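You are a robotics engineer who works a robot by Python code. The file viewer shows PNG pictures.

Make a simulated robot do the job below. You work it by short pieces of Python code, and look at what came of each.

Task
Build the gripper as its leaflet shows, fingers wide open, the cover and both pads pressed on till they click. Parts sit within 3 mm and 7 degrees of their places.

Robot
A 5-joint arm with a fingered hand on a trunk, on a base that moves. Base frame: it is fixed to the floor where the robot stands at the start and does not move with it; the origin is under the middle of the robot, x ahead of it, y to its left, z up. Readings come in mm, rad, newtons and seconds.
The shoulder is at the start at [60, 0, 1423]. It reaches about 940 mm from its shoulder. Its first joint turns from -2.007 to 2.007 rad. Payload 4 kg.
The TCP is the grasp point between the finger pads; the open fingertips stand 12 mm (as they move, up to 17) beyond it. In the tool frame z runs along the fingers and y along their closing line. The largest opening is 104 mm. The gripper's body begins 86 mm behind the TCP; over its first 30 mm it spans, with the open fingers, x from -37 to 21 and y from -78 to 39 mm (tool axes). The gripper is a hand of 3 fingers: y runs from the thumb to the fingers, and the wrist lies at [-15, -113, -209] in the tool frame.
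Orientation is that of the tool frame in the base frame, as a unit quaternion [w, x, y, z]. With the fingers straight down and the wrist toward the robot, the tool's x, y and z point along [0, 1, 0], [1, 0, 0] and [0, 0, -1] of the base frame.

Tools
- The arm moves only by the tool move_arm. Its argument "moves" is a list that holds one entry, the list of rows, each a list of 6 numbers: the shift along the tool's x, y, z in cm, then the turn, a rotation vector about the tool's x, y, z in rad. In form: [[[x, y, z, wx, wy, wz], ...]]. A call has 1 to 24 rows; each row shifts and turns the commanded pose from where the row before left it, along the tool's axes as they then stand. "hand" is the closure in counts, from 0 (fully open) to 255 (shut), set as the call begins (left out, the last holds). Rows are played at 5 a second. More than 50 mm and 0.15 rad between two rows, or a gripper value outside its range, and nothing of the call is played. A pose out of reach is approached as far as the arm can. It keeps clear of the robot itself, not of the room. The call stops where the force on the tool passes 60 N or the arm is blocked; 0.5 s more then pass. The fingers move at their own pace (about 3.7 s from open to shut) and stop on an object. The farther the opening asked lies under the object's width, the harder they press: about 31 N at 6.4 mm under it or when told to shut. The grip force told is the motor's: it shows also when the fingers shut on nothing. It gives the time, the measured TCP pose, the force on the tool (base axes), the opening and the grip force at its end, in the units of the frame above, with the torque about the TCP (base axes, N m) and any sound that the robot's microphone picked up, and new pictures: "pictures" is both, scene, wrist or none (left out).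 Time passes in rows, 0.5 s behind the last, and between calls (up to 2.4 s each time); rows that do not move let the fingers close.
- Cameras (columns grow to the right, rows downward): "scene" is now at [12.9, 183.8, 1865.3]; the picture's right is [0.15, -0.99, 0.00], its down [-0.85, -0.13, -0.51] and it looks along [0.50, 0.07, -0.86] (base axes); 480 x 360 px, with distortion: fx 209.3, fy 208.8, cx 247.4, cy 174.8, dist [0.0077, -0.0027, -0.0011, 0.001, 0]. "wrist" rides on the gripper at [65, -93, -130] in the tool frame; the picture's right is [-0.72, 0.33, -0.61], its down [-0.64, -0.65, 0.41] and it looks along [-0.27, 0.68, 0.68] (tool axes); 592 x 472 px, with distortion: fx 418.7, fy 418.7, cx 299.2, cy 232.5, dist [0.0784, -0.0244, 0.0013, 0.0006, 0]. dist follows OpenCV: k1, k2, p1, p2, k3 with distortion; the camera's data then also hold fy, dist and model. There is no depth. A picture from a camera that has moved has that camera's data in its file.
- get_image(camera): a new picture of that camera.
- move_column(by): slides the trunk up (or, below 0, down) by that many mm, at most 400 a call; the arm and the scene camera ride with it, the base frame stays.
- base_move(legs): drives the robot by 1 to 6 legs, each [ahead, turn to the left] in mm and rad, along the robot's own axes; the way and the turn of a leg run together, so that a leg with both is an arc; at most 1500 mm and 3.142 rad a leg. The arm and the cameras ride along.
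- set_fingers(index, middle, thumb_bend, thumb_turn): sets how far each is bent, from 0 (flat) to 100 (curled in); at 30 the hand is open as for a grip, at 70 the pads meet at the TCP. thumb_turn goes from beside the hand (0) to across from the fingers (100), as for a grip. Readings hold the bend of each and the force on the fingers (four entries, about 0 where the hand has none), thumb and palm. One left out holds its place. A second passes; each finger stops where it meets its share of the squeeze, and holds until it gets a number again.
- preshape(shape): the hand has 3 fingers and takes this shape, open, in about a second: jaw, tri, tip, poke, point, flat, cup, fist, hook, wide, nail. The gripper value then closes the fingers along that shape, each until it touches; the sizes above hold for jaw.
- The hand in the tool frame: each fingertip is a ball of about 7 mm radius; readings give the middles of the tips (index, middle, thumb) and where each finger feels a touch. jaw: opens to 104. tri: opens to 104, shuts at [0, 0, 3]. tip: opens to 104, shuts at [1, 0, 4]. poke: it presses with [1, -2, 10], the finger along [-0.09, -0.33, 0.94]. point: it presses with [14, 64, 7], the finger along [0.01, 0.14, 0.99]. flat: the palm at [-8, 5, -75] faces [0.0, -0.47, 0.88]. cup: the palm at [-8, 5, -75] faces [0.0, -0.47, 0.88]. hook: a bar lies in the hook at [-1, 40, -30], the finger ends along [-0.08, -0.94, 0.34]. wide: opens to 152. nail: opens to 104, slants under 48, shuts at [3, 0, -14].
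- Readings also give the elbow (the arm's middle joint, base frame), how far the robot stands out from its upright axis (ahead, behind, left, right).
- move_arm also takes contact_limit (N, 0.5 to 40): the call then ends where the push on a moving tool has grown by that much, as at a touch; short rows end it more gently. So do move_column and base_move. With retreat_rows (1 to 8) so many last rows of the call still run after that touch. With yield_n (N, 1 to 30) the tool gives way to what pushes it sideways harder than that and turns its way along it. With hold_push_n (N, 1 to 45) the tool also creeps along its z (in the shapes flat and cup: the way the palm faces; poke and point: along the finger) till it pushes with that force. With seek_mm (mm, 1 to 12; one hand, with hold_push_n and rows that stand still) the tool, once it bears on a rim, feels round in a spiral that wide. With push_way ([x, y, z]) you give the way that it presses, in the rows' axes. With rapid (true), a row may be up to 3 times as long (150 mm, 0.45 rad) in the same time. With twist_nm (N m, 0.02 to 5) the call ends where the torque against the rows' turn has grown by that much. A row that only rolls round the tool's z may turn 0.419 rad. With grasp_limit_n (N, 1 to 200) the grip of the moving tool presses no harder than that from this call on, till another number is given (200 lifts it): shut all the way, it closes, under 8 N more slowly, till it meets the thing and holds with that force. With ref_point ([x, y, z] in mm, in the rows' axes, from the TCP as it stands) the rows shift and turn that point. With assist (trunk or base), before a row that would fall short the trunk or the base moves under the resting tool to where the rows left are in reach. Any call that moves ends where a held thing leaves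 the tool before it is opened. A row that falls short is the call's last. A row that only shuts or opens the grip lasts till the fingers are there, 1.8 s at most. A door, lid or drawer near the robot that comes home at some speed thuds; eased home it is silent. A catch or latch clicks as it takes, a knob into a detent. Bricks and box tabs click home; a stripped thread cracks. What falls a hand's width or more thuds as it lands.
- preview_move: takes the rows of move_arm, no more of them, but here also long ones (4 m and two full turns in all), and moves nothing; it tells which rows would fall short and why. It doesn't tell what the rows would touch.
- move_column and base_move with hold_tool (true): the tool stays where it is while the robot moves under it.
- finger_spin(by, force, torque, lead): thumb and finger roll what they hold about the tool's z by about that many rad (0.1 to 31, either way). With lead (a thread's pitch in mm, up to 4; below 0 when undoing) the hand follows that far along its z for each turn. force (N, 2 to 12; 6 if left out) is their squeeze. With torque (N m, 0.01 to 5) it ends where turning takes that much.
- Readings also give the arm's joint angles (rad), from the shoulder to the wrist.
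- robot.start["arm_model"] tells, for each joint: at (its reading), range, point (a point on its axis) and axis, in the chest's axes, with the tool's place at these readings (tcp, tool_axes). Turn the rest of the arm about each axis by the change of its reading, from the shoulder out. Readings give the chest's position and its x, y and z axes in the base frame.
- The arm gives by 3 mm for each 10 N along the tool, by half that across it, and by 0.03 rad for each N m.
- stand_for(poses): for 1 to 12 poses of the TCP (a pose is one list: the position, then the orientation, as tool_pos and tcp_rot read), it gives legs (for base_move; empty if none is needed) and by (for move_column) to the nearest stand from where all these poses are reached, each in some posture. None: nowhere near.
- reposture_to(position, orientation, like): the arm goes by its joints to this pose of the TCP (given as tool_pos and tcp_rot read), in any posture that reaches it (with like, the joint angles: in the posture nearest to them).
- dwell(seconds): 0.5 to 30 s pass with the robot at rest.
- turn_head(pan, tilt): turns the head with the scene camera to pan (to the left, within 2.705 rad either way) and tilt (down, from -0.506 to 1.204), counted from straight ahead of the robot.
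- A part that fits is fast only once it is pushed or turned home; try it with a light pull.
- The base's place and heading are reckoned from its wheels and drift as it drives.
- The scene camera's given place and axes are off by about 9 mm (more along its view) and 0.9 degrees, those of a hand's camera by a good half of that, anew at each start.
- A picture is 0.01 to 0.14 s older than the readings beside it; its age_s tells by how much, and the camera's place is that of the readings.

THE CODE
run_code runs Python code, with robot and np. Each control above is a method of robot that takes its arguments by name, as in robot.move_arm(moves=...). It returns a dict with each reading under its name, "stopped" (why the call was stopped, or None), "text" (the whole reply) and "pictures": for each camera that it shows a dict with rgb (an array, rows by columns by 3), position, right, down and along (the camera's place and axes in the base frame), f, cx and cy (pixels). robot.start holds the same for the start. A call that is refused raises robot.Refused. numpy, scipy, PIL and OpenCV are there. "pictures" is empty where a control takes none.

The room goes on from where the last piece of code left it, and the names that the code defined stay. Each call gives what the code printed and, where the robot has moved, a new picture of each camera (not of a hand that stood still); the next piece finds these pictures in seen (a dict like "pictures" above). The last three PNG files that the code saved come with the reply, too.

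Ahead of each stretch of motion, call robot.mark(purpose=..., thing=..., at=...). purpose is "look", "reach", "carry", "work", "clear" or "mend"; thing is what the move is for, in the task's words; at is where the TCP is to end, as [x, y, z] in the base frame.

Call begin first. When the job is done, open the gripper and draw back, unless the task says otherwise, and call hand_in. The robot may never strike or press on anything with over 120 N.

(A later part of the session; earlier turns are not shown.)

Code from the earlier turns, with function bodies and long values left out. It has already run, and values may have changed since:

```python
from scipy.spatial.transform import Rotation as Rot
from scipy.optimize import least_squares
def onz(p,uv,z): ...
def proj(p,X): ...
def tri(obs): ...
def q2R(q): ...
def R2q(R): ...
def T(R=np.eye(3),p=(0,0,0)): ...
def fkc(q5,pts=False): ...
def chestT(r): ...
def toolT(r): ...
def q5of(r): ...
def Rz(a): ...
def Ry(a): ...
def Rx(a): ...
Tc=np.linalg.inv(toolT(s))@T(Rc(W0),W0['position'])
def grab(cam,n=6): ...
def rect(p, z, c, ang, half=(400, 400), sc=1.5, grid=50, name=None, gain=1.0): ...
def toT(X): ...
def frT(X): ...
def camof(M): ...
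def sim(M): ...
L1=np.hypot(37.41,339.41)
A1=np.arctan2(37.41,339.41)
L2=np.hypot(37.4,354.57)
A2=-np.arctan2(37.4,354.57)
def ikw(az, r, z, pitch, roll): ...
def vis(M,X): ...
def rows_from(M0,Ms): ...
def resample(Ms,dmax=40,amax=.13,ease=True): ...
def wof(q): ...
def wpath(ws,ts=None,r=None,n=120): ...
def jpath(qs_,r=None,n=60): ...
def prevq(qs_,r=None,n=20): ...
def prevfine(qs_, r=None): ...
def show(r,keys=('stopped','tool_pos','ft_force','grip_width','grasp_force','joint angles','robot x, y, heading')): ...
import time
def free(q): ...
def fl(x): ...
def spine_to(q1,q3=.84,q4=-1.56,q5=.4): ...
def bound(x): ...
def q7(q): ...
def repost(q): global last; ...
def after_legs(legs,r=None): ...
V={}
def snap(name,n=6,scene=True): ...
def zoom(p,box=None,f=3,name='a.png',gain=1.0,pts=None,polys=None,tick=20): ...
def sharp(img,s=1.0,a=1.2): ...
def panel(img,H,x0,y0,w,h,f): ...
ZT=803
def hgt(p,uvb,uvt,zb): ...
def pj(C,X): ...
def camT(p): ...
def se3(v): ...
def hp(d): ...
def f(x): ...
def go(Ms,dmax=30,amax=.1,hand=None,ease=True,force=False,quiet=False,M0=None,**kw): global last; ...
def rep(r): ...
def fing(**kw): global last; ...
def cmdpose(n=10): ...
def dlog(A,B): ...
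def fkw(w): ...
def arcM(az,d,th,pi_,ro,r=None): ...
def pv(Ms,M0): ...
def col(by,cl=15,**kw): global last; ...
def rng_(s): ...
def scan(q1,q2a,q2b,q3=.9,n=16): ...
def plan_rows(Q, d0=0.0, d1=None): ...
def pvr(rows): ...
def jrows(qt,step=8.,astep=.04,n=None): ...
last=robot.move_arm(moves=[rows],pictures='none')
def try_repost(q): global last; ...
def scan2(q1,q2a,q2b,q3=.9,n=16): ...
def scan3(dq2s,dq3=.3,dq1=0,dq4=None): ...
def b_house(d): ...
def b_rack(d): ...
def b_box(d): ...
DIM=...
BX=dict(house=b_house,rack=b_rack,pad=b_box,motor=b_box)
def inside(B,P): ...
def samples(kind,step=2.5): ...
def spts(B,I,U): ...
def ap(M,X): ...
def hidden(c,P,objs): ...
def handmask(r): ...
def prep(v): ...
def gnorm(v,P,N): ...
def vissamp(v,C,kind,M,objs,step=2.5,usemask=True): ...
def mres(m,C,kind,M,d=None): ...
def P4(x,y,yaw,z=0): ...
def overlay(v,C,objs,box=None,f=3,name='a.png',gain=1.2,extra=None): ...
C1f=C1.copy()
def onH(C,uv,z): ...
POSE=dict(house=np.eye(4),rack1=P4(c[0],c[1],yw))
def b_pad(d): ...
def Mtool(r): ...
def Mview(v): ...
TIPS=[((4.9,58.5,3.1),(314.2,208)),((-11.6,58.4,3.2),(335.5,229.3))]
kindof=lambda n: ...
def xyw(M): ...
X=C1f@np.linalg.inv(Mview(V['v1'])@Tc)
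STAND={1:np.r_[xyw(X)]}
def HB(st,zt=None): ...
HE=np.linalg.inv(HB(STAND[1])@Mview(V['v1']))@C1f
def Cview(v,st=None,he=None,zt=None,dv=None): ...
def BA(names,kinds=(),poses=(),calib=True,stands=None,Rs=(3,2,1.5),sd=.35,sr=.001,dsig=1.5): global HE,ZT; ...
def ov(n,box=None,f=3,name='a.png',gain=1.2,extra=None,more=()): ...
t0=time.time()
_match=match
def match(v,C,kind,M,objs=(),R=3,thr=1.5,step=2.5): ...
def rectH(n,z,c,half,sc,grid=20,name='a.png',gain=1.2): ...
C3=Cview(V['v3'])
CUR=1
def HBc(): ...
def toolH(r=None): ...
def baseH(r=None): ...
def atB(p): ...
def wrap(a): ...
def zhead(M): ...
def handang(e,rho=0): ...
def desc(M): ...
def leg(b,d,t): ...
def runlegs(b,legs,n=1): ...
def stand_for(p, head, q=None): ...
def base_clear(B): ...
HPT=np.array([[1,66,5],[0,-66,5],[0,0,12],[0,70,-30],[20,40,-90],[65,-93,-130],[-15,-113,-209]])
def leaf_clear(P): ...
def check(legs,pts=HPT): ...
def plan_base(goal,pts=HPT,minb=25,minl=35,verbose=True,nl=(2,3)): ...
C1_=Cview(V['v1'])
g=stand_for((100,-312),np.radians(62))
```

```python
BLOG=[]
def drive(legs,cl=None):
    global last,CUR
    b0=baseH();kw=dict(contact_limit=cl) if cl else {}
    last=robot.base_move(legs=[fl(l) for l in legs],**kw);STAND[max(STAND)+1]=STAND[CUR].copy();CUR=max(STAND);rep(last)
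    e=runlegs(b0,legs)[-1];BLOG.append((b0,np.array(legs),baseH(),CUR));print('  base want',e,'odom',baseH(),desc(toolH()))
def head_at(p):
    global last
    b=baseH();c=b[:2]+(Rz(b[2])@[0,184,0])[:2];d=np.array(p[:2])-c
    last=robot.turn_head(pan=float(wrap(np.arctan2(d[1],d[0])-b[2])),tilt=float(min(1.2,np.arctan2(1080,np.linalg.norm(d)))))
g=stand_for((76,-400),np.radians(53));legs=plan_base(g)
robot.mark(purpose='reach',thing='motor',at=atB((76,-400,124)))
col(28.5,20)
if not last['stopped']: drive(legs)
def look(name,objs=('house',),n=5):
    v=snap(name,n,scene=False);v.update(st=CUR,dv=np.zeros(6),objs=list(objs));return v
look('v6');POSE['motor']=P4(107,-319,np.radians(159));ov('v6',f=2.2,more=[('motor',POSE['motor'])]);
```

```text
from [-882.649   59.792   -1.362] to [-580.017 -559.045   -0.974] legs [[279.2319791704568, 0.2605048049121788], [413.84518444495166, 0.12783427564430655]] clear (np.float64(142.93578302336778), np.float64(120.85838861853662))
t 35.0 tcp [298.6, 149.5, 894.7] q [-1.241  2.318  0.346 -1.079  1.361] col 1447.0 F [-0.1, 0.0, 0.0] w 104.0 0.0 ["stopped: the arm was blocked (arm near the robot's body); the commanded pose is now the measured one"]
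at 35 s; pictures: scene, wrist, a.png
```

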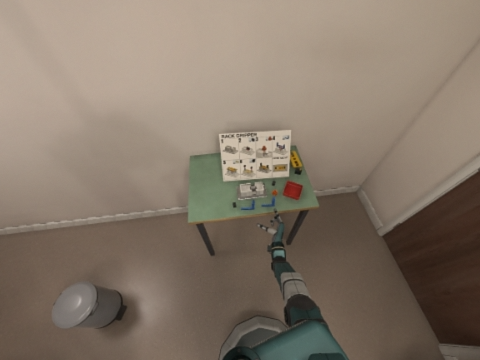

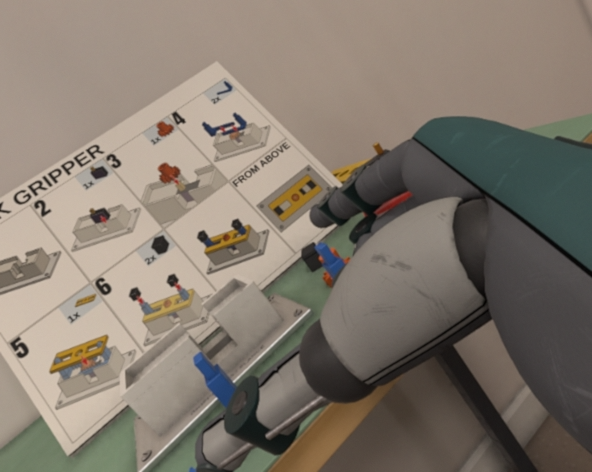

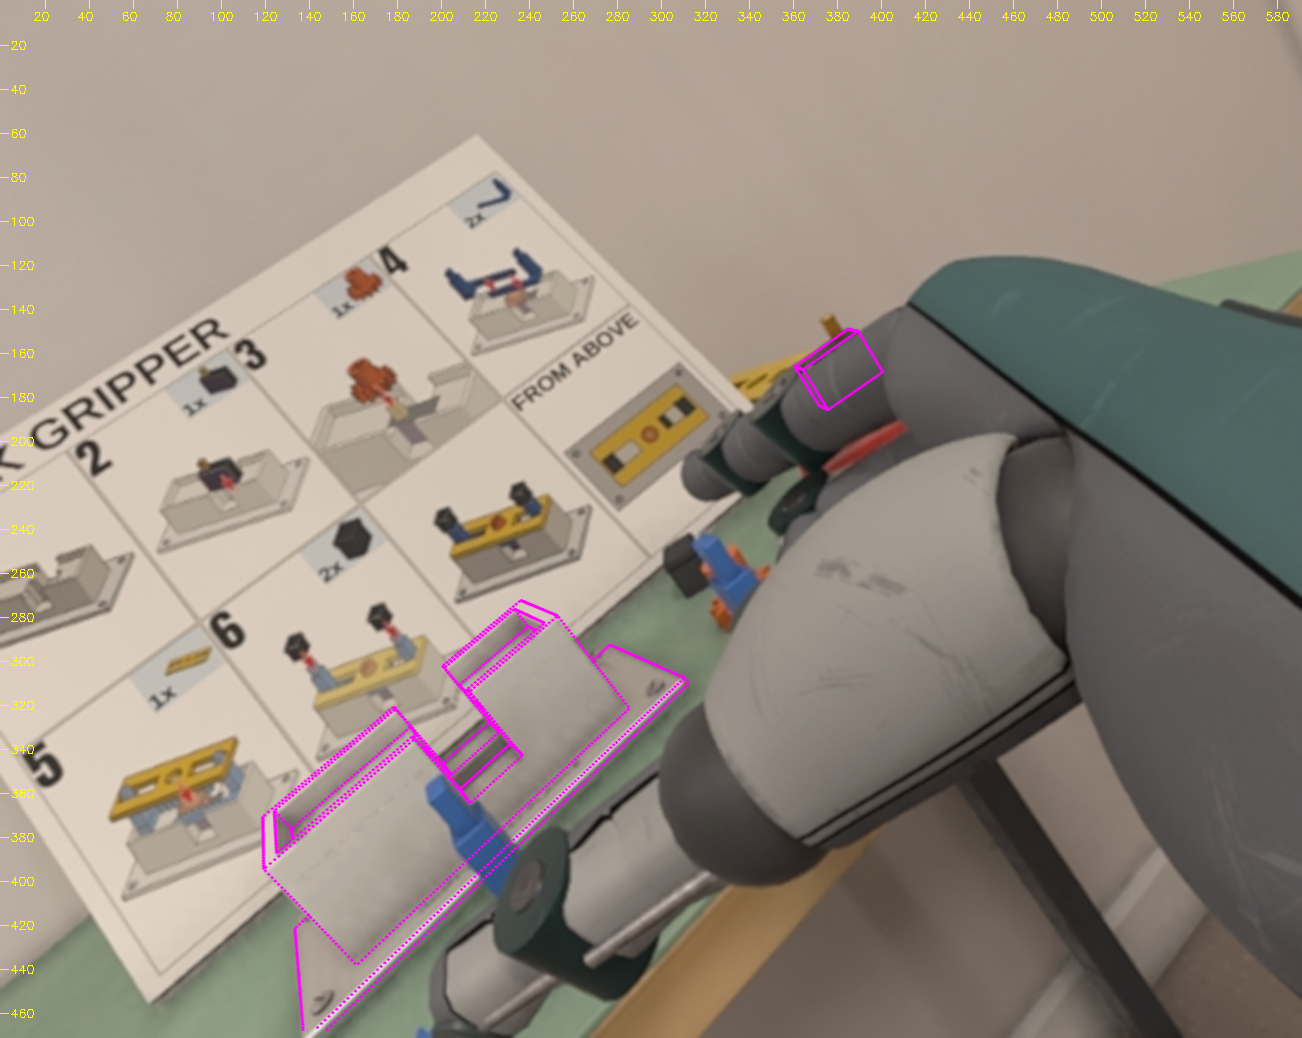

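```python
qc=q5of(last);Q=[qc+np.array([0,.0015*i,0,-.0015*i,0]) for i in range(1,21)]
rows=plan_rows(Q);print(pvr(rows))
robot.mark(purpose='mend',thing='arm posture',at=fl((chestT(last)@fkc(Q[-1]))[:3,3]))
last=robot.move_arm(moves=[rows],pictures='none');rep(last)
```

```text
[]
t 39.2 tcp [285.3, 144.8, 885.7] q [-1.241  2.33   0.372 -1.117  1.361] col 1447.0 F [-0.3, -0.5, 0.8] w 104.0 0.0 []
at 39 s; pictures: scene, wrist
```

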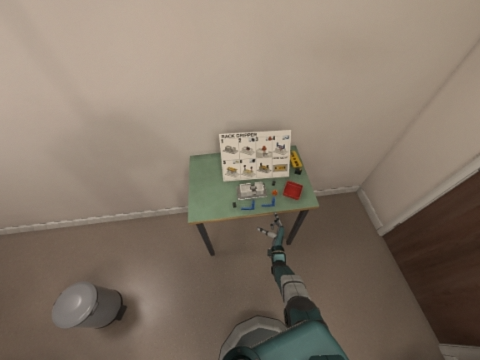

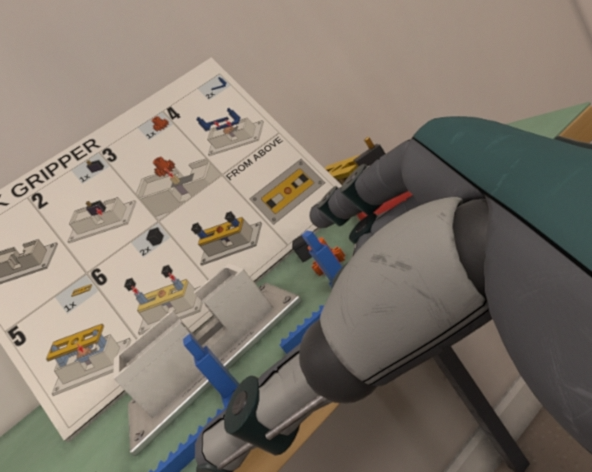

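```python
print(dlog(Mtool(last),cmdpose(16)))
scan3(np.arange(-.03,.04,.005))
```

```text
[ 0.796  0.308  0.376  0.829 -1.981 -1.439]
2.300 ...#################
2.305 ...#################
2.310 ...#.###############
2.315 ....################
2.320 ....................
2.325 ....................
2.330 ....................
2.335 ........#...........
2.340 ....#...............
2.345 ..##................
2.350 ..##................
2.355 ..##................
2.360 ..##....#...........
2.365 .###...#............
2.370 .###....#...........
at 39 s; pictures: scene, wrist
```

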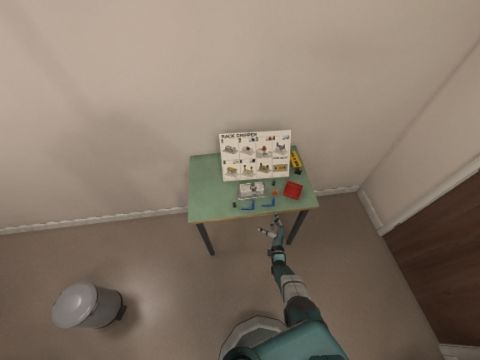

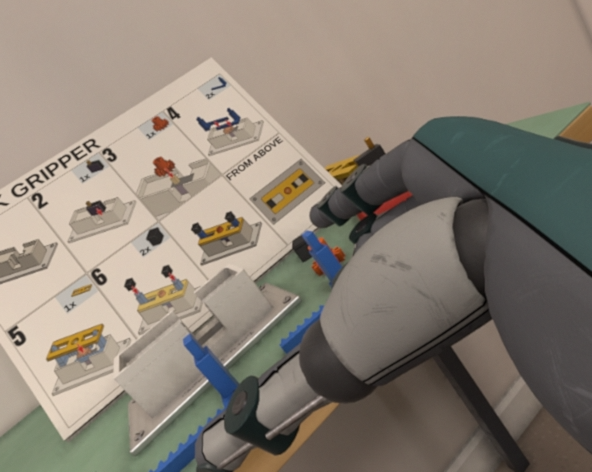

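```python
M=fkc(q5of(last));az=-q5of(last)[0]
for nm,d in (('up',[0,0,1]),('down',[0,0,-1]),('out',[np.cos(az),np.sin(az),0]),('in',[-np.cos(az),-np.sin(az),0])):
    for st in (.3,.6,1,2,4):
        rows=[fl(np.r_[M[:3,:3].T@np.array(d)*st/10,0,0,0])]*24
        bad=pvr(rows);print(nm,st,''.join('#' if i+1 in bad else '.' for i in range(24)))
```

```text
up 0.3 ........................
up 0.6 ........................
up 1 ........................
up 2 ........................
up 4 ########################
down 0.3 ........................
down 0.6 ........................
down 1 ........................
down 2 ........................
down 4 ########################
out 0.3 ........................
out 0.6 ........................
out 1 ........................
out 2 ........................
out 4 ########################
in 0.3 ........................
in 0.6 ........................
in 1 ........................
in 2 ........................
in 4 ########################
at 39 s; pictures: scene, wrist
```

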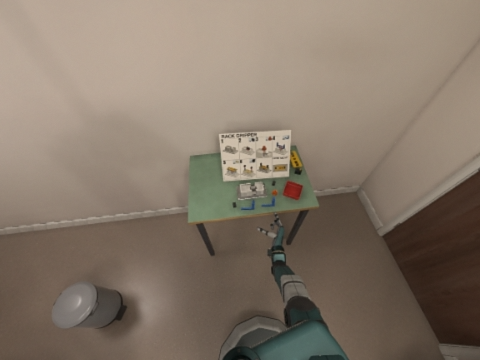

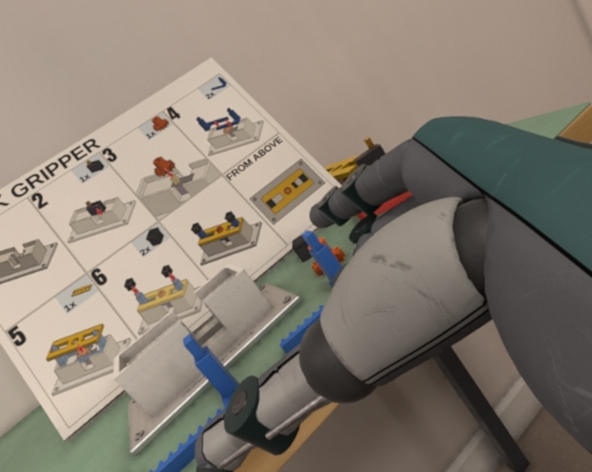

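```python
robot.mark(purpose='reach',thing='motor',at=atB((76,-400,124)))
col(28.5,20)
```

```text
t 41.6 tcp [284.7, 144.7, 914.0] q [-1.241  2.325  0.38  -1.121  1.361] col 1475.1 F [-0.9, -0.2, -0.1] w 104.0 0.1 []
at 42 s; pictures: scene, wrist
```

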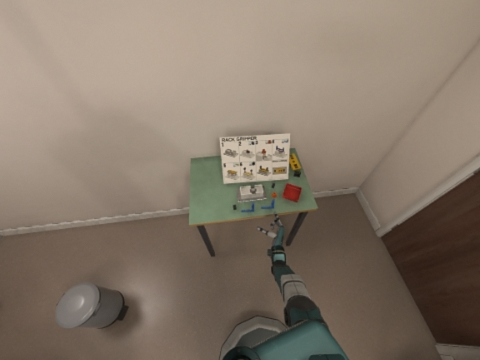

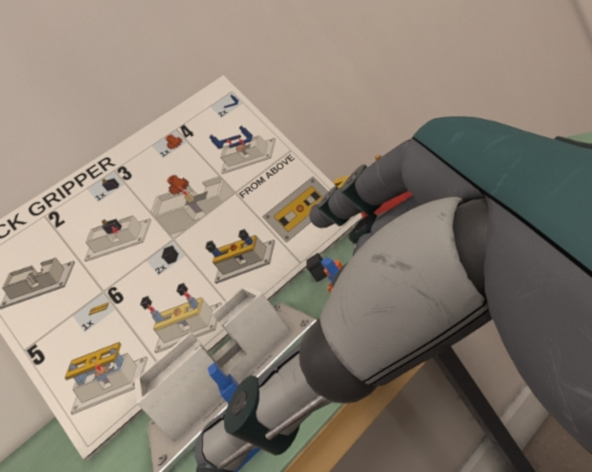

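```python
look('v7',['house','rack1'])
g=stand_for((76,-400),np.radians(53));legs=plan_base(g)
drive(legs)
look('v8');ov('v8',f=2.2,more=[('motor',POSE['motor'])]);
```

```text
from [-882.649   59.792   -1.362] to [-566.659 -553.849   -0.974] legs [[288.085754816622, 0.306446545229936], [406.5399113996703, 0.081757607857993]] clear (np.float64(128.61339860941393), np.float64(124.4393730904859))
t 45.9 tcp [707.9, -60.1, 914.3] q [-1.241  2.313  0.403 -1.133  1.361] col 1473.9 F [0.3, 0.2, -0.1] w 104.0 0.0 []
  base want [-566.659 -553.849   -0.974] odom [-569.254 -548.101   -0.988] xyz [  69.5 -402.   112.8] head 52.2 e 7.9 rho 9.2
at 46 s; pictures: scene, wrist, a.png
```

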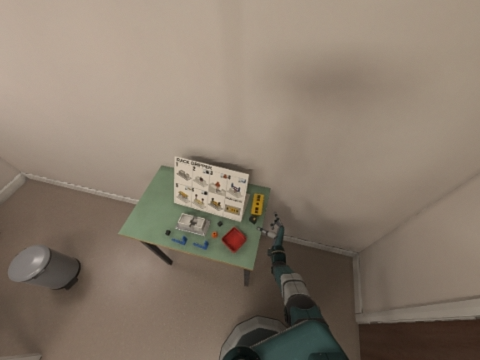

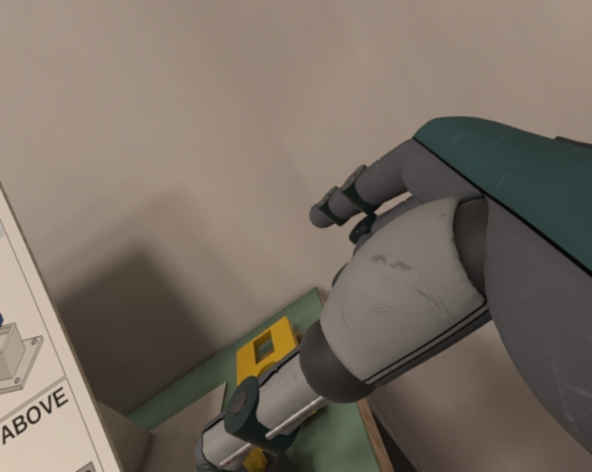

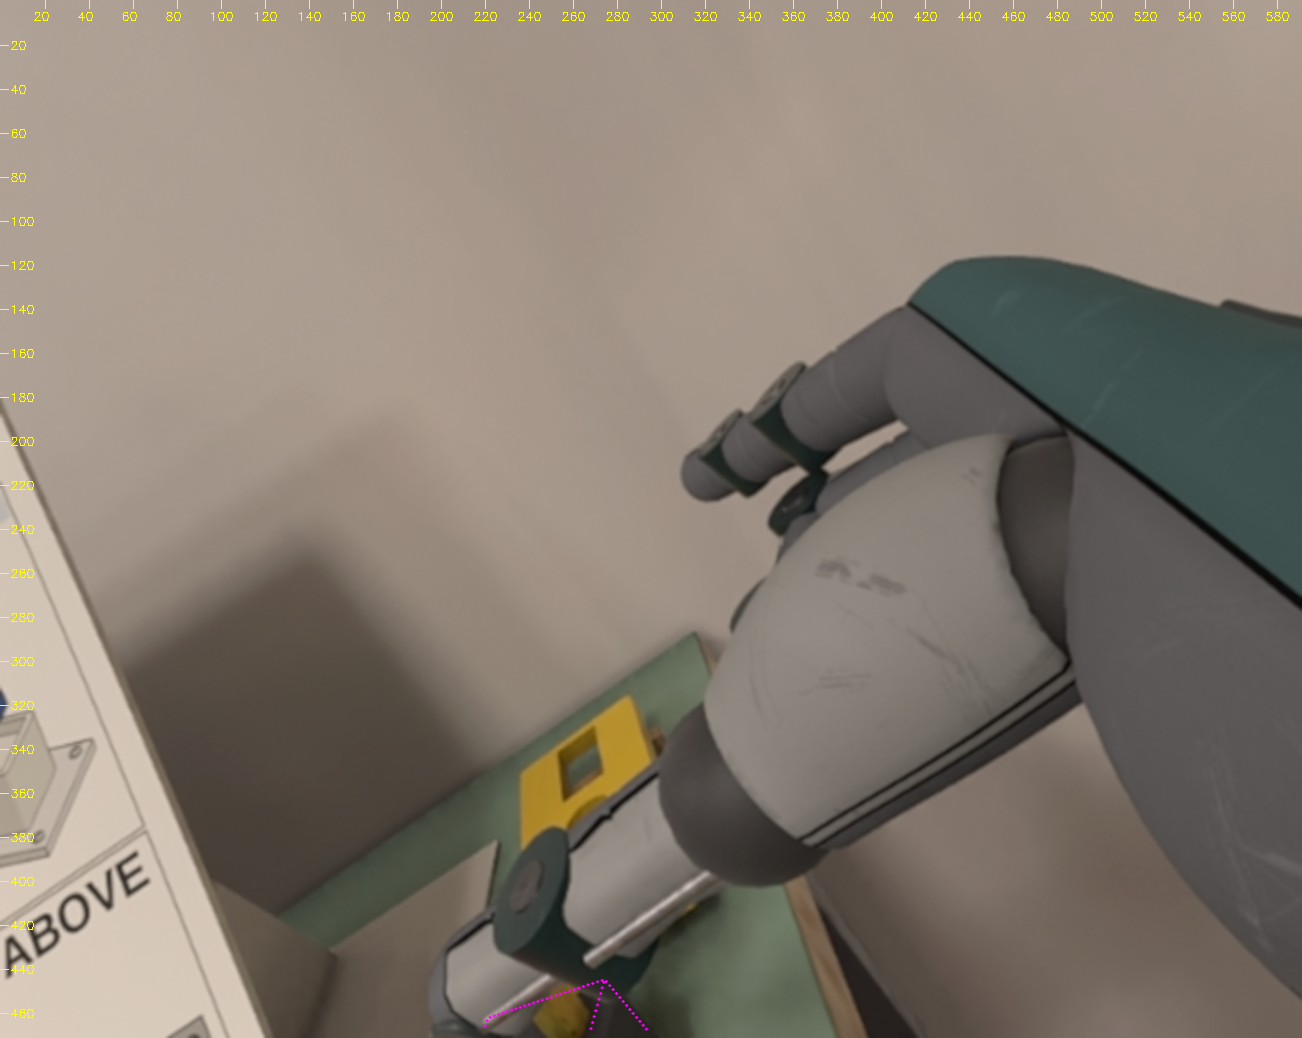

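```python
C8=Cview(V['v8']);print([onH(C8,uv,0) for uv in [(316,287),(356,403),(381,470),(130,415)]])
def window(verbose=True):
    qc=q5of(last);ok=[];ks=np.arange(-.03,.0301,.003)
    for k0 in ks:
        Q=[qc+np.array([0,k0,-k0*1.96,k0*.96+.018*i,0]) for i in (1,2,1)]
        ok.append(not pvr(plan_rows(Q)))
    ok=np.array(ok)
    if verbose: print('window',''.join('.' if o else '#' for o in ok),(qc[1]+ks[ok])[[0,-1]] if ok.any() else None)
    return (qc[1]+ks[ok][0],qc[1]+ks[ok][-1]) if ok.any() else None
def arm(az=None,r=None,pitch=None,roll=None,end=.5,step=7.,astep=.03,hand=None,**kw):
    # end: where in the window the upper arm ends (0 rim side, 1 far side)
    global last
    qc=q5of(last);w0=wof(qc);win=window() or (qc[1],qc[1])
    w1=np.array([w0[0] if az is None else az,w0[1] if r is None else r,0,w0[3] if pitch is None else pitch,w0[4] if roll is None else roll])
    def qof(w,q2):
        b=np.pi-np.arcsin((w[1]-L1*np.sin(q2+A1))/L2);q3=b-A2-q2;return np.array([-w[0],q2,q3,w[3]-q2-q3,w[4]])
    mid=np.mean(win);qe=win[0]+end*(win[1]-win[0])
    e=dlog(fkc(qc),fkc(qof(w1,mid)));n=int(np.clip(np.ceil(max(np.linalg.norm(e[:3])/step,np.linalg.norm(e[3:])/1000/astep)),1,22))
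    ws=np.ones(n) if n<3 else np.r_[.5,np.ones(n-1),.5];fs=np.cumsum(ws)/ws.sum()
    Q=[qof(w0+(w1-w0)*f,mid) for f in fs];Q[-1]=qof(w1,qe)
    rows=plan_rows(Q);bad=pvr(rows)
    if bad: print('preview bad',bad,len(rows))
    if hand is not None: kw['hand']=int(hand)
    last=robot.move_arm(moves=[rows],pictures='none',**kw);rep(last);print('  ',desc(toolH()),'w',wof(q5of(last)))
pi_,ro=handang(np.radians(14))
arm(az=1.22,r=425,pitch=pi_,roll=ro,end=.25,hand=110)
look('v9');ov('v9',f=2.2,more=[('motor',POSE['motor'])]);print(last['fingertips'])
```

```text
[array([ 333.617, -388.344,    0.   ]), array([ 139.239, -385.567,    0.   ]), array([  86.269, -385.769,    0.   ]), array([ 334.197, -138.604,    0.   ])]
window ###########.......... [2.316 2.343]
preview bad [3] 8
t 46.5 tcp [709.2, -60.1, 915.0] q [-1.239  2.313  0.403 -1.131  1.361] col 1475.2 F [-0.6, -0.5, -0.1] w 66.2 2.7 ["stopped in row 2: the arm was blocked (arm near the robot's body); the commanded pose is now the measured one"]
   xyz [  70.7 -403.2  113.4] head 52.1 e 8.0 rho 9.1 w [   1.239  405.304 -564.482    1.585    1.361]
[[0.9, 41.4, 3.8], [-8.7, -3.8, -47.3], [0.0, -41.5, 2.7]]
at 47 s; pictures: scene, wrist, a.png
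```

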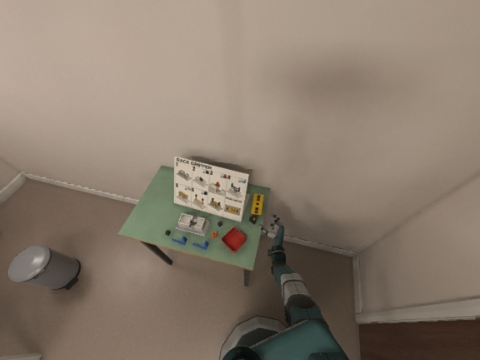

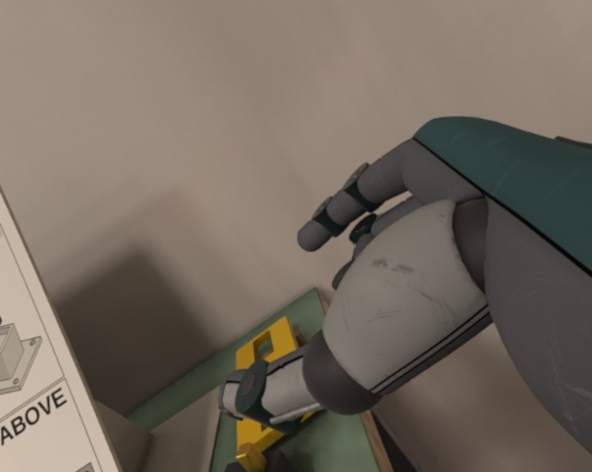

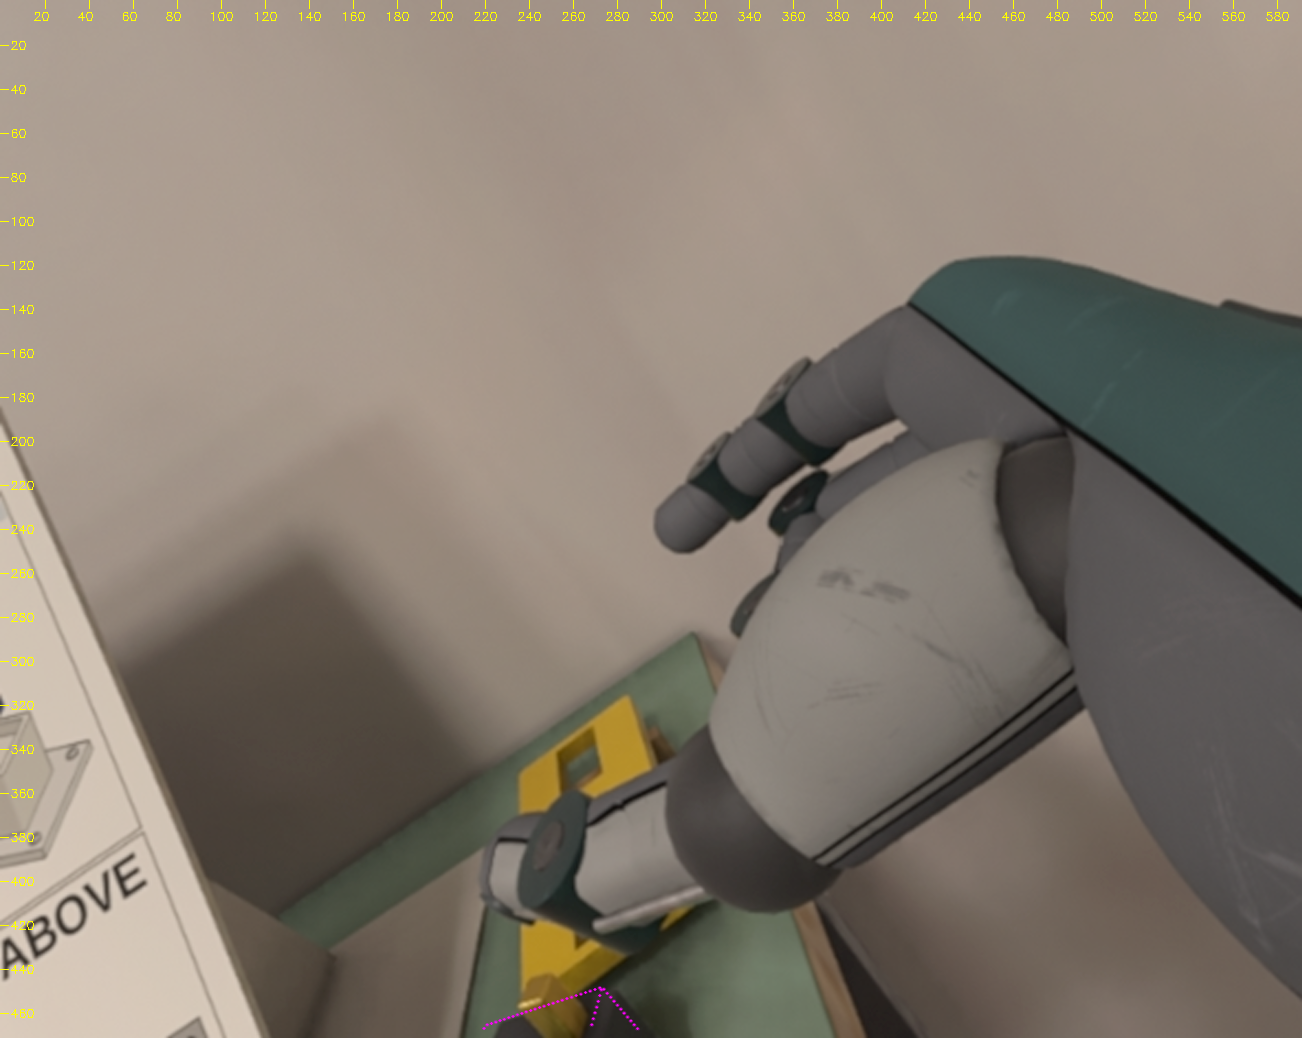

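```python
def window(verbose=True):
    qc=q5of(last);out=[]
    for sg in (-1,1):
        ks=sg*.0015*np.arange(1,25)
        Q=[qc+np.array([0,k0,-k0*1.96,k0*.96+.022*((i+1)%2),0]) for i,k0 in enumerate(ks)]
        bad=pvr(plan_rows(Q));out.append(qc[1]+sg*.0015*((bad[0]-1) if bad else 24))
        if verbose: print('window',sg,''.join('#' if i+1 in bad else '.' for i in range(24)),round(out[-1],4))
    return out
window()
```

```text
window -1 ......##.#####.#..#.##.# 2.304
window 1 ......#.#.............#. 2.322
at 47 s; pictures: scene, wrist
```

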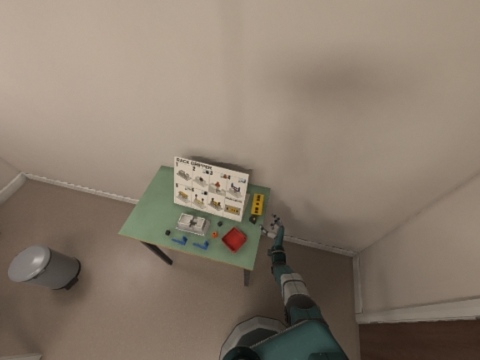

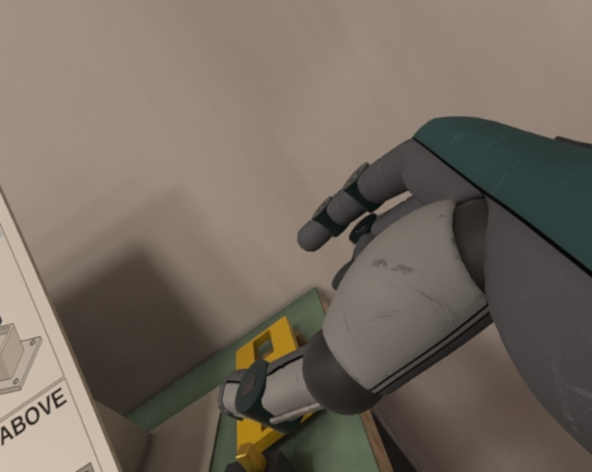

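```python
arm(az=1.22,r=425,pitch=pi_,roll=ro,end=.3,hand=110)
look('v9');ov('v9',f=2.2,more=[('motor',POSE['motor'])]);print(last['fingertips'])
```

```text
window -1 ......##.#####.#..#.##.# 2.304
window 1 ......#.#.............#. 2.322
t 47.5 tcp [711.3, -58.3, 912.4] q [-1.239  2.313  0.396 -1.112  1.361] col 1475.1 F [0.4, 0.6, -0.3] w 57.1 0.1 ["stopped in row 3: the arm was blocked (arm near the robot's body); the commanded pose is now the measured one"]
   xyz [  72.8 -402.5  111.7] head 52.2 e 8.5 rho 8.6 w [   1.239  407.453 -563.211    1.597    1.361]
[[1.3, 35.6, 3.7], [-8.7, -3.8, -47.3], [-0.1, -36.5, 2.7]]
at 48 s; pictures: scene, wrist, a.png
```

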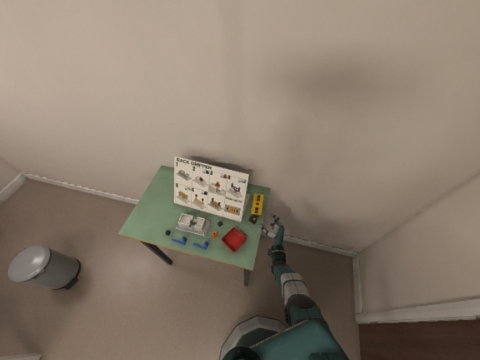

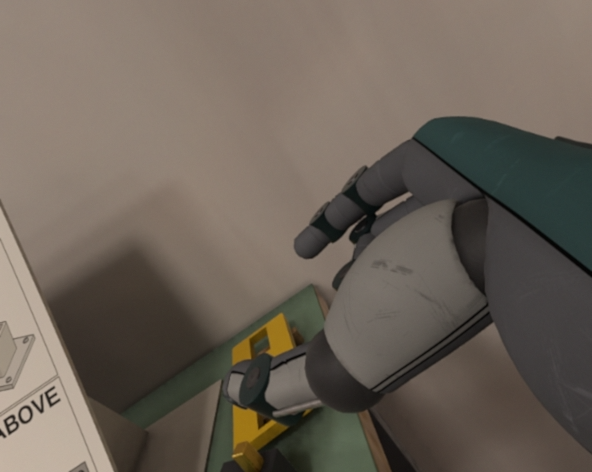

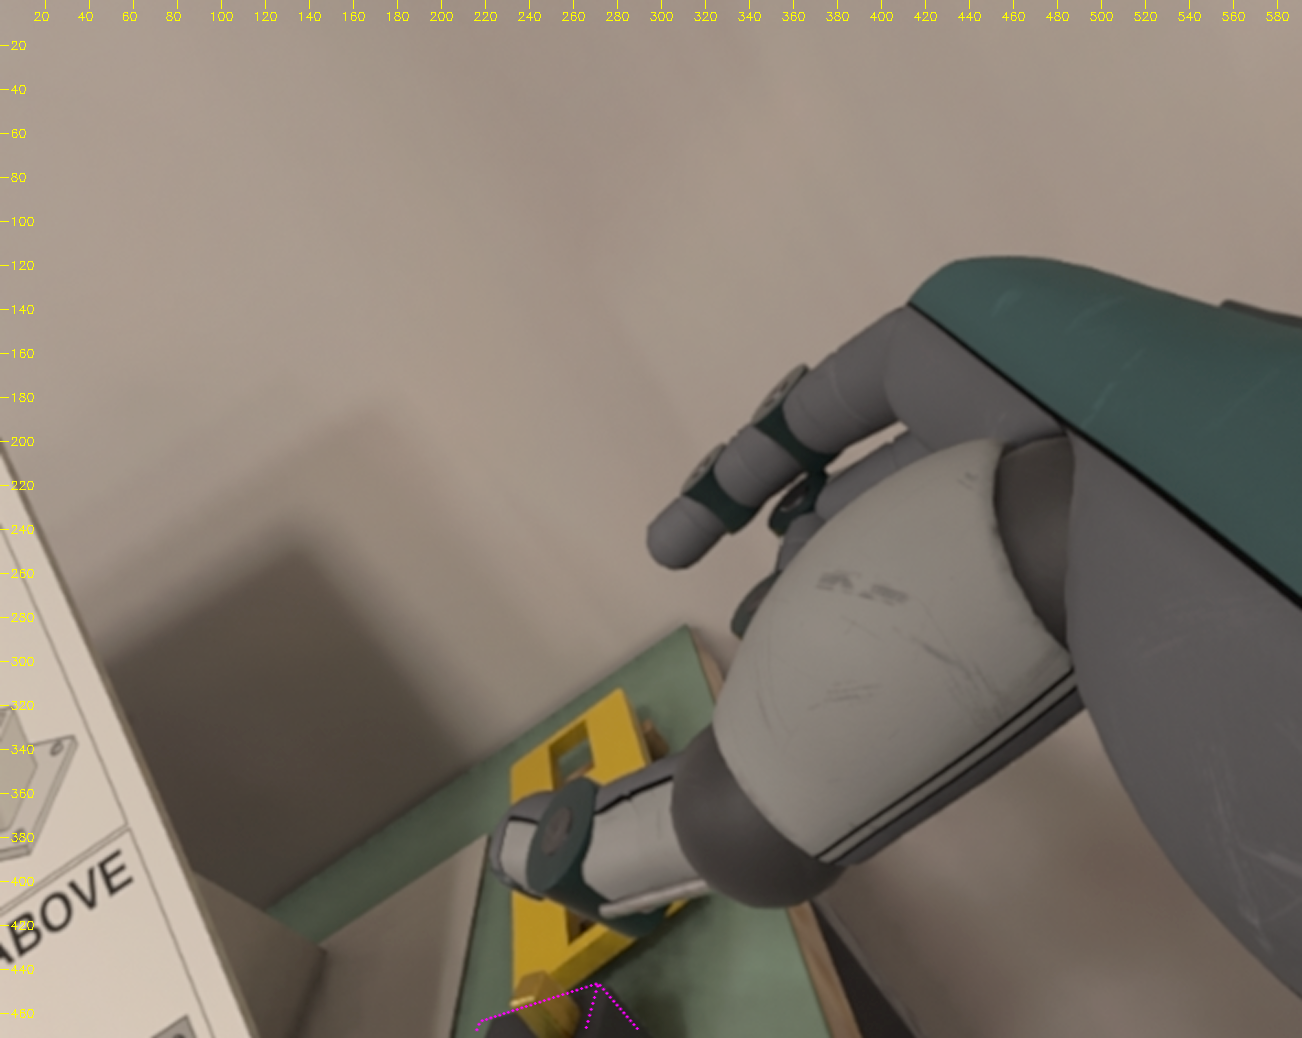

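```python
def qof(w,q2):
    b=np.pi-np.arcsin((w[1]-L1*np.sin(q2+A1))/L2);q3=b-A2-q2;return np.array([-w[0],q2,q3,w[3]-q2-q3,w[4]])
Q2MID=2.321
def arm(az=None,r=None,pitch=None,roll=None,q2=None,step=1.8,astep=.008,hand=None,tries=3,tol=1.5,**kw):
    global last
    w0=wof(q5of(last));q2=q2 or Q2MID
    w1=np.array([w0[0] if az is None else az,w0[1] if r is None else r,0,w0[3] if pitch is None else pitch,w0[4] if roll is None else roll])
    if hand is not None: kw['hand']=int(hand)
    for it in range(tries):
        qc=q5of(last);w0=wof(qc);e=dlog(fkc(qc),fkc(qof(w1,q2)));L=max(np.linalg.norm(e[:3])/step,np.linalg.norm(e[3:])/1000/astep)
        if it and np.linalg.norm(e[:3])<tol and np.linalg.norm(e[3:])<8: break
        n=int(max(2,np.ceil(L)));fs=(np.arange(n)+1)/n
        q2s=np.interp(np.arange(n)+1,[0,3,n-2,n],[qc[1],Q2MID,Q2MID,q2]) if n>6 else qc[1]+(q2-qc[1])*fs
        Q=[qof(w0+(w1-w0)*f,x) for f,x in zip(fs,q2s)][:24]
        last=robot.move_arm(moves=[plan_rows(Q)],pictures='none',**kw);rep(last)
        if last['stopped'] and 'near the robot' not in str(last['stopped']): break
    print('  ',desc(toolH()),'w',wof(q5of(last)))
arm(az=1.22,r=425,pitch=pi_,roll=ro,hand=110,tries=1)
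```

```text
t 48.2 tcp [711.3, -58.2, 912.3] q [-1.239  2.318  0.387 -1.107  1.361] col 1475.2 F [0.5, 0.9, -0.1] w 57.1 0.1 ["stopped in row 2: the arm was blocked (arm near the robot's body); the commanded pose is now the measured one"]
   xyz [  72.6 -402.6  111.3] head 52.2 e 8.6 rho 8.6 w [   1.239  407.388 -563.599    1.598    1.361]
at 48 s; pictures: scene, wrist
```

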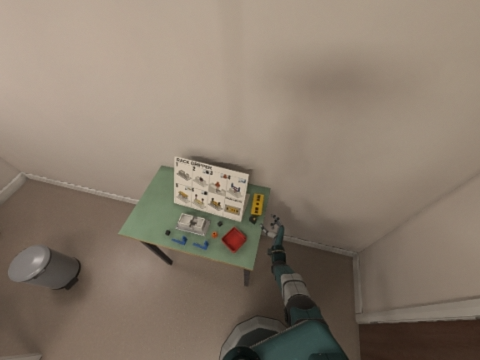

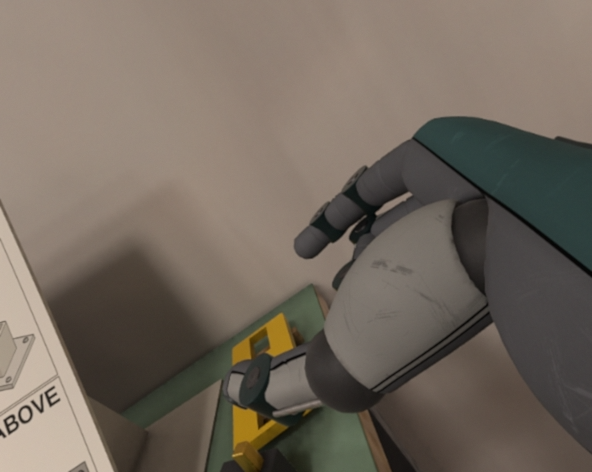

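```python
Q2MID=2.320
arm(pitch=pi_,tries=1)
if not last['stopped']: arm(roll=ro,q2=q5of(last)[1],tries=1,astep=.015)
```

```text
t 48.9 tcp [711.4, -58.2, 912.3] q [-1.239  2.316  0.387 -1.107  1.361] col 1475.2 F [1.0, -0.7, 0.8] w 57.1 0.0 ["stopped in row 2: the arm was blocked (arm near the robot's body); the commanded pose is now the measured one"]
   xyz [  73.7 -402.3  112.6] head 52.2 e 8.5 rho 8.7 w [   1.239  408.515 -562.783    1.596    1.361]
at 49 s; pictures: scene, wrist
```

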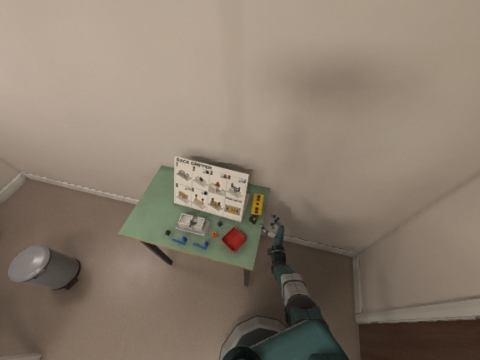

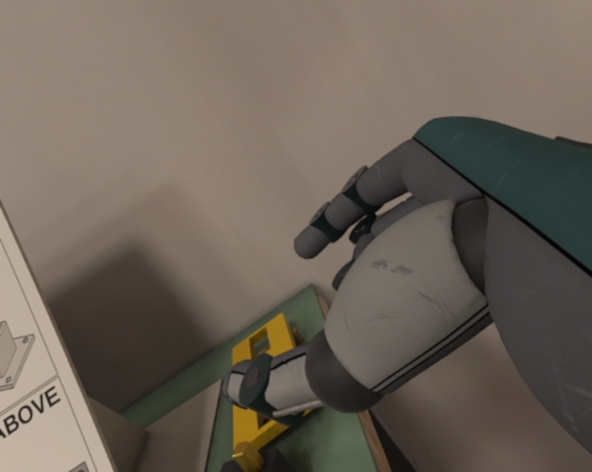

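```python
def stretch(dd,n=2):
    global last
    M,P=fkc(q5of(last),True);u=P[3]-P[1];u/=np.linalg.norm(u)
    last=robot.move_arm(moves=[[fl(np.r_[M[:3,:3].T@u*dd/n/10,0,0,0])]*n],pictures='none');rep(last)
window();stretch(.7);window()
```

```text
window -1 .#..##.#.#####.#..####.# 2.3145
window 1 ......###.............#. 2.325
t 49.4 tcp [711.4, -58.2, 912.3] q [-1.239  2.316  0.387 -1.107  1.361] col 1475.2 F [0.4, -1.2, 0.1] w 57.1 0.0 []
window -1 .....###.#####.#..####.# 2.3085
window 1 .##...###.............#. 2.3175
at 49 s; pictures: scene, wrist
```

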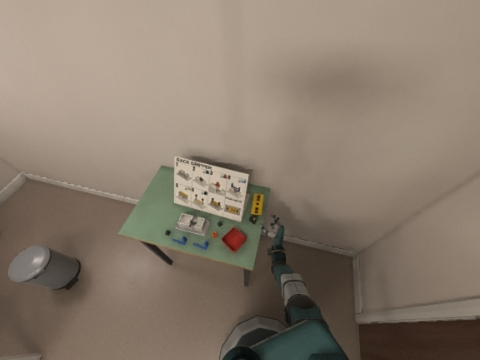

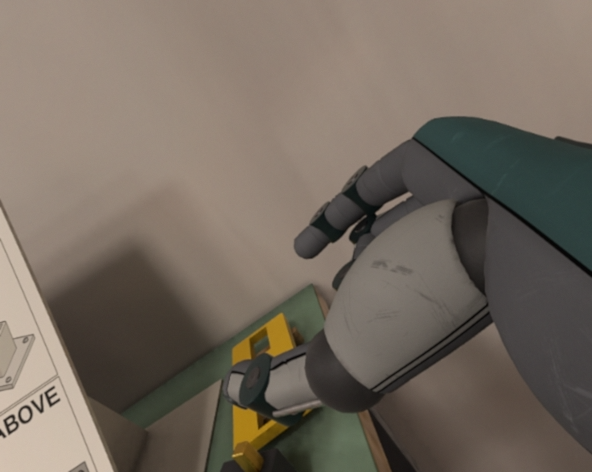

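```python
def jog(dq,n,**kw):
    global last
    qc=q5of(last);Q=[qc+np.array(dq,float)*(i+1)/n for i in range(n)]
    last=robot.move_arm(moves=[plan_rows(Q)],pictures='none',**kw);rep(last);return not last['stopped']
jog([0,0,0,.1,0],20);window()
```

```text
t 53.7 tcp [709.2, -59.5, 901.0] q [-1.239  2.334  0.36  -1.049  1.363] col 1475.2 F [-0.5, 0.1, -1.1] w 57.2 0.0 []
window -1 .#..####.#####.#..#.#..# 2.3325
window 1 .....####..........#..#. 2.3415
at 54 s; pictures: scene, wrist
```

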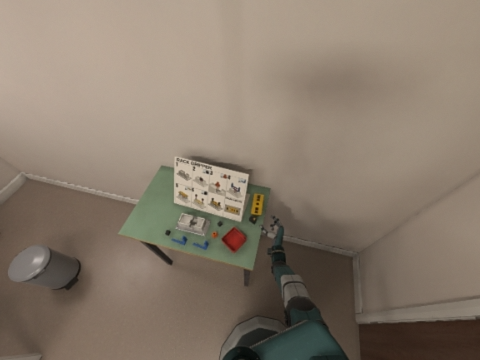

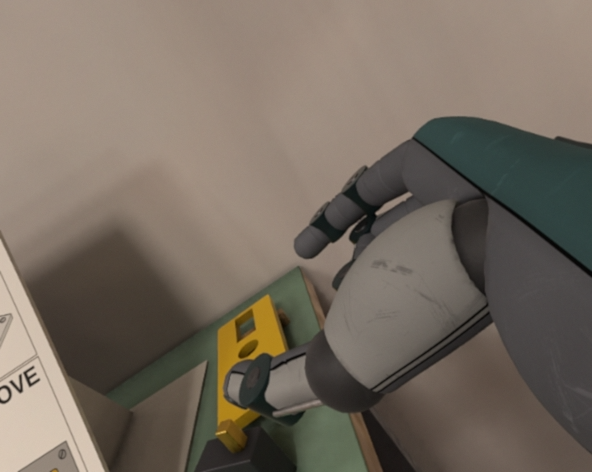

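```python
def arm(az=None,r=None,pitch=None,roll=None,step=2.,astep=.01,tries=3,tol=1.5,frac=.55,**kw):
    global last
    w0=wof(q5of(last))
    w1=np.array([w0[0] if az is None else az,w0[1] if r is None else r,0,w0[3] if pitch is None else pitch,w0[4] if roll is None else roll])
    for it in range(tries):
        qc=q5of(last);w0=wof(qc);e=dlog(fkc(qc),fkc(qof(w1,qc[1])));L=max(np.linalg.norm(e[:3])/step,np.linalg.norm(e[3:])/1000/astep)
        if it and np.linalg.norm(e[:3])<tol and np.linalg.norm(e[3:])<10: break
        win=window(False);q2=win[0]+frac*(win[1]-win[0]);q2=max(q2,win[1]-.006)
        n=int(max(2,np.ceil(L)));fs=(np.arange(n)+1)/n
        q2s=np.interp(np.arange(n)+1,[0,2],[qc[1],q2])
        Q=[qof(w0+(w1-w0)*f,x) for f,x in zip(fs,q2s)][:24];print('  win',np.array(win),'n',n)
        last=robot.move_arm(moves=[plan_rows(Q)],pictures='none',**kw);rep(last)
        if last['stopped']: break
    print('  ',desc(toolH()),'w',wof(q5of(last)))
arm(pitch=pi_,roll=ro,tries=2)
```

```text
win [2.333 2.341] n 14
t 55.7 tcp [710.3, -60.3, 889.1] q [-1.239  2.321  0.382 -1.     1.393] col 1475.2 F [-0.6, 0.1, -0.7] w 57.2 0.0 ["stopped in row 9: the arm was blocked (arm near the robot's body); the commanded pose is now the measured one"]
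   xyz [  71.5 -403.2   87.6] head 52.4 e 12.2 rho 3.5 w [   1.239  407.224 -563.9      1.703    1.393]
at 56 s; pictures: scene, wrist
```

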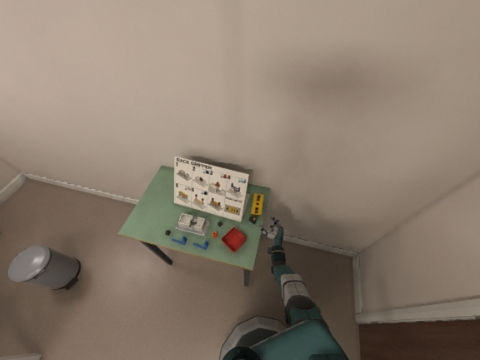

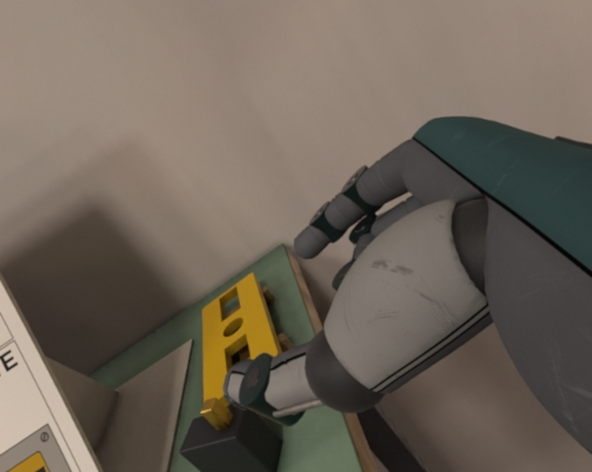

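```python
STAND[CUR][1]+=17
look('v10');zoom(V['v10']['w'],(150,230,370,472),5,'a.png',1.6,tick=10);print(last['fingertips'])
```

```text
[[1.3, 35.6, 3.7], [-8.7, -3.8, -47.3], [-0.1, -36.5, 2.7]]
at 56 s; pictures: a.png
```

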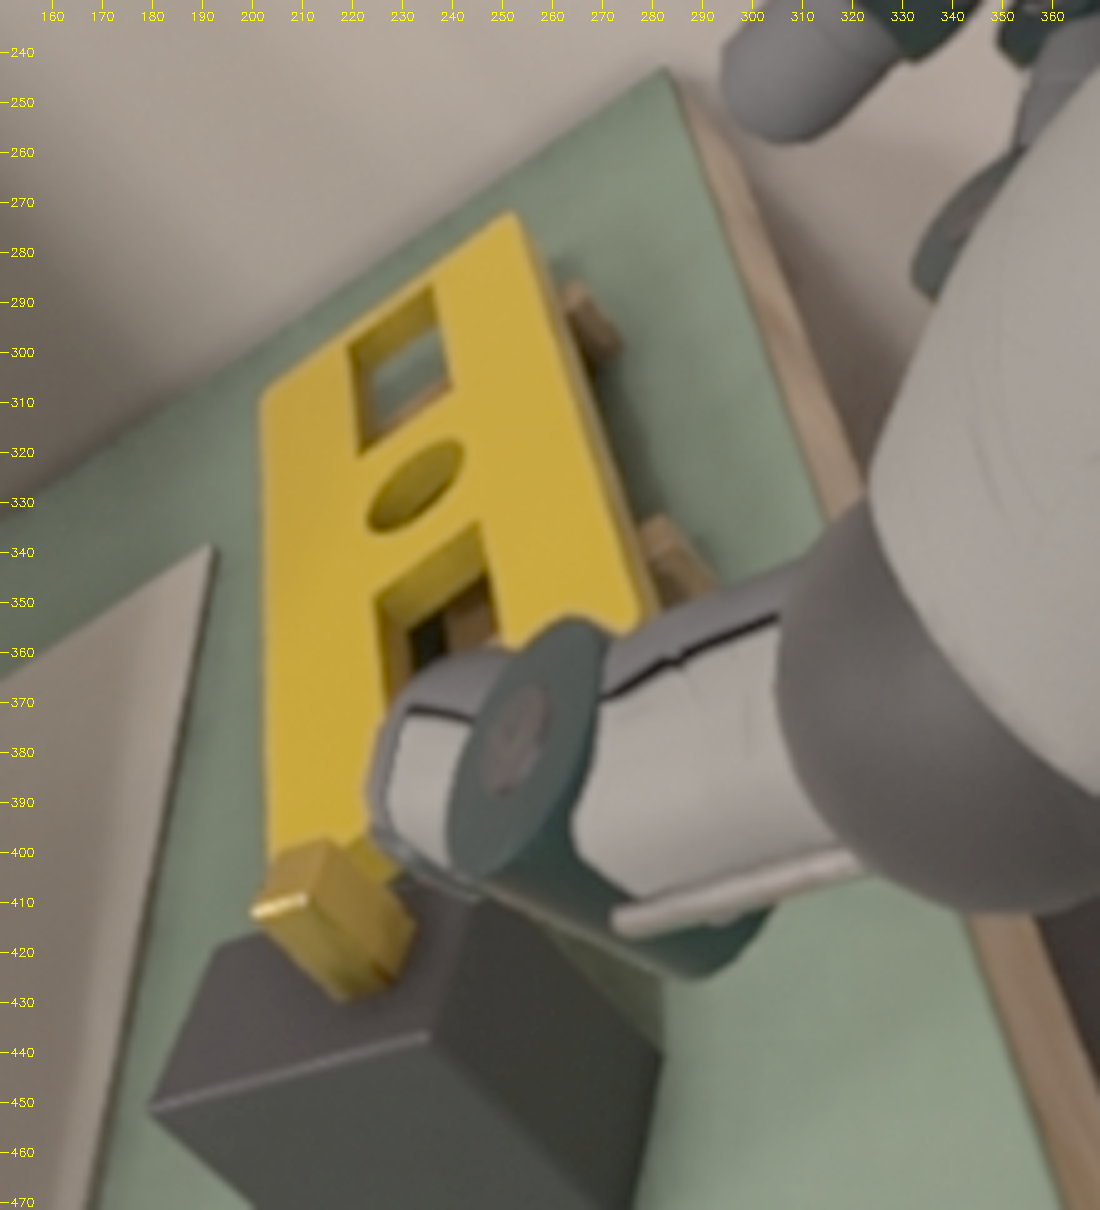

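```python
C=Cview(V['v10']);print(C[:3,3])
B=onH(C,(282.5,440),0);print('base BR',B)
for z in (28,30,32): print(z,[onH(C,uv,z)[:2] for uv in [(179.5,451.5),(235,437),(247,408),(193,419)]])
for z in (16,20,24): print('cover',z,[onH(C,uv,z)[:2] for uv in [(251.5,272),(201.5,308.5),(203,398),(277,352),(232.5,327)]])
print([onH(C,uv,0) for uv in [(283,243),(362,470),(192,338),(167,470)]])
print(pj(HE,last['fingertips']))
```

```text
[ -80.91  -416.459  171.032]
base BR [ 100.931 -330.528    0.   ]
28 [array([ 107.446, -281.788]), array([  91.359, -318.321]), array([ 104.937, -326.776]), array([ 125.047, -289.401])]
30 [array([ 104.812, -283.671]), array([  88.95 , -319.693]), array([ 102.339, -328.03 ]), array([ 122.167, -291.178])]
32 [array([ 102.178, -285.554]), array([  86.542, -321.065]), array([  99.74 , -329.284]), array([ 119.287, -292.955])]
cover 16 [array([ 284.788, -336.419]), array([ 281.356, -277.977]), array([ 155.372, -285.852]), array([ 150.285, -345.387]), array([ 214.482, -311.796])]
cover 20 [array([ 275.353, -338.484]), array([ 272.009, -281.55 ]), array([ 149.276, -289.222]), array([ 144.32, -347.22]), array([ 206.861, -314.496])]
cover 24 [array([ 265.918, -340.55 ]), array([ 262.662, -285.123]), array([ 143.18 , -292.592]), array([ 138.355, -349.054]), array([ 199.239, -317.197])]
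[array([ 338.786, -371.523,    0.   ]), array([  58.57 , -367.777,   -0.   ]), array([ 273.519, -255.014,    0.   ]), array([ 136.278, -246.682,    0.   ])]
[[303.775 243.408]
 [382.681 285.278]
 [243.948 381.949]]
at 56 s; pictures: none, as the robot has not moved
```

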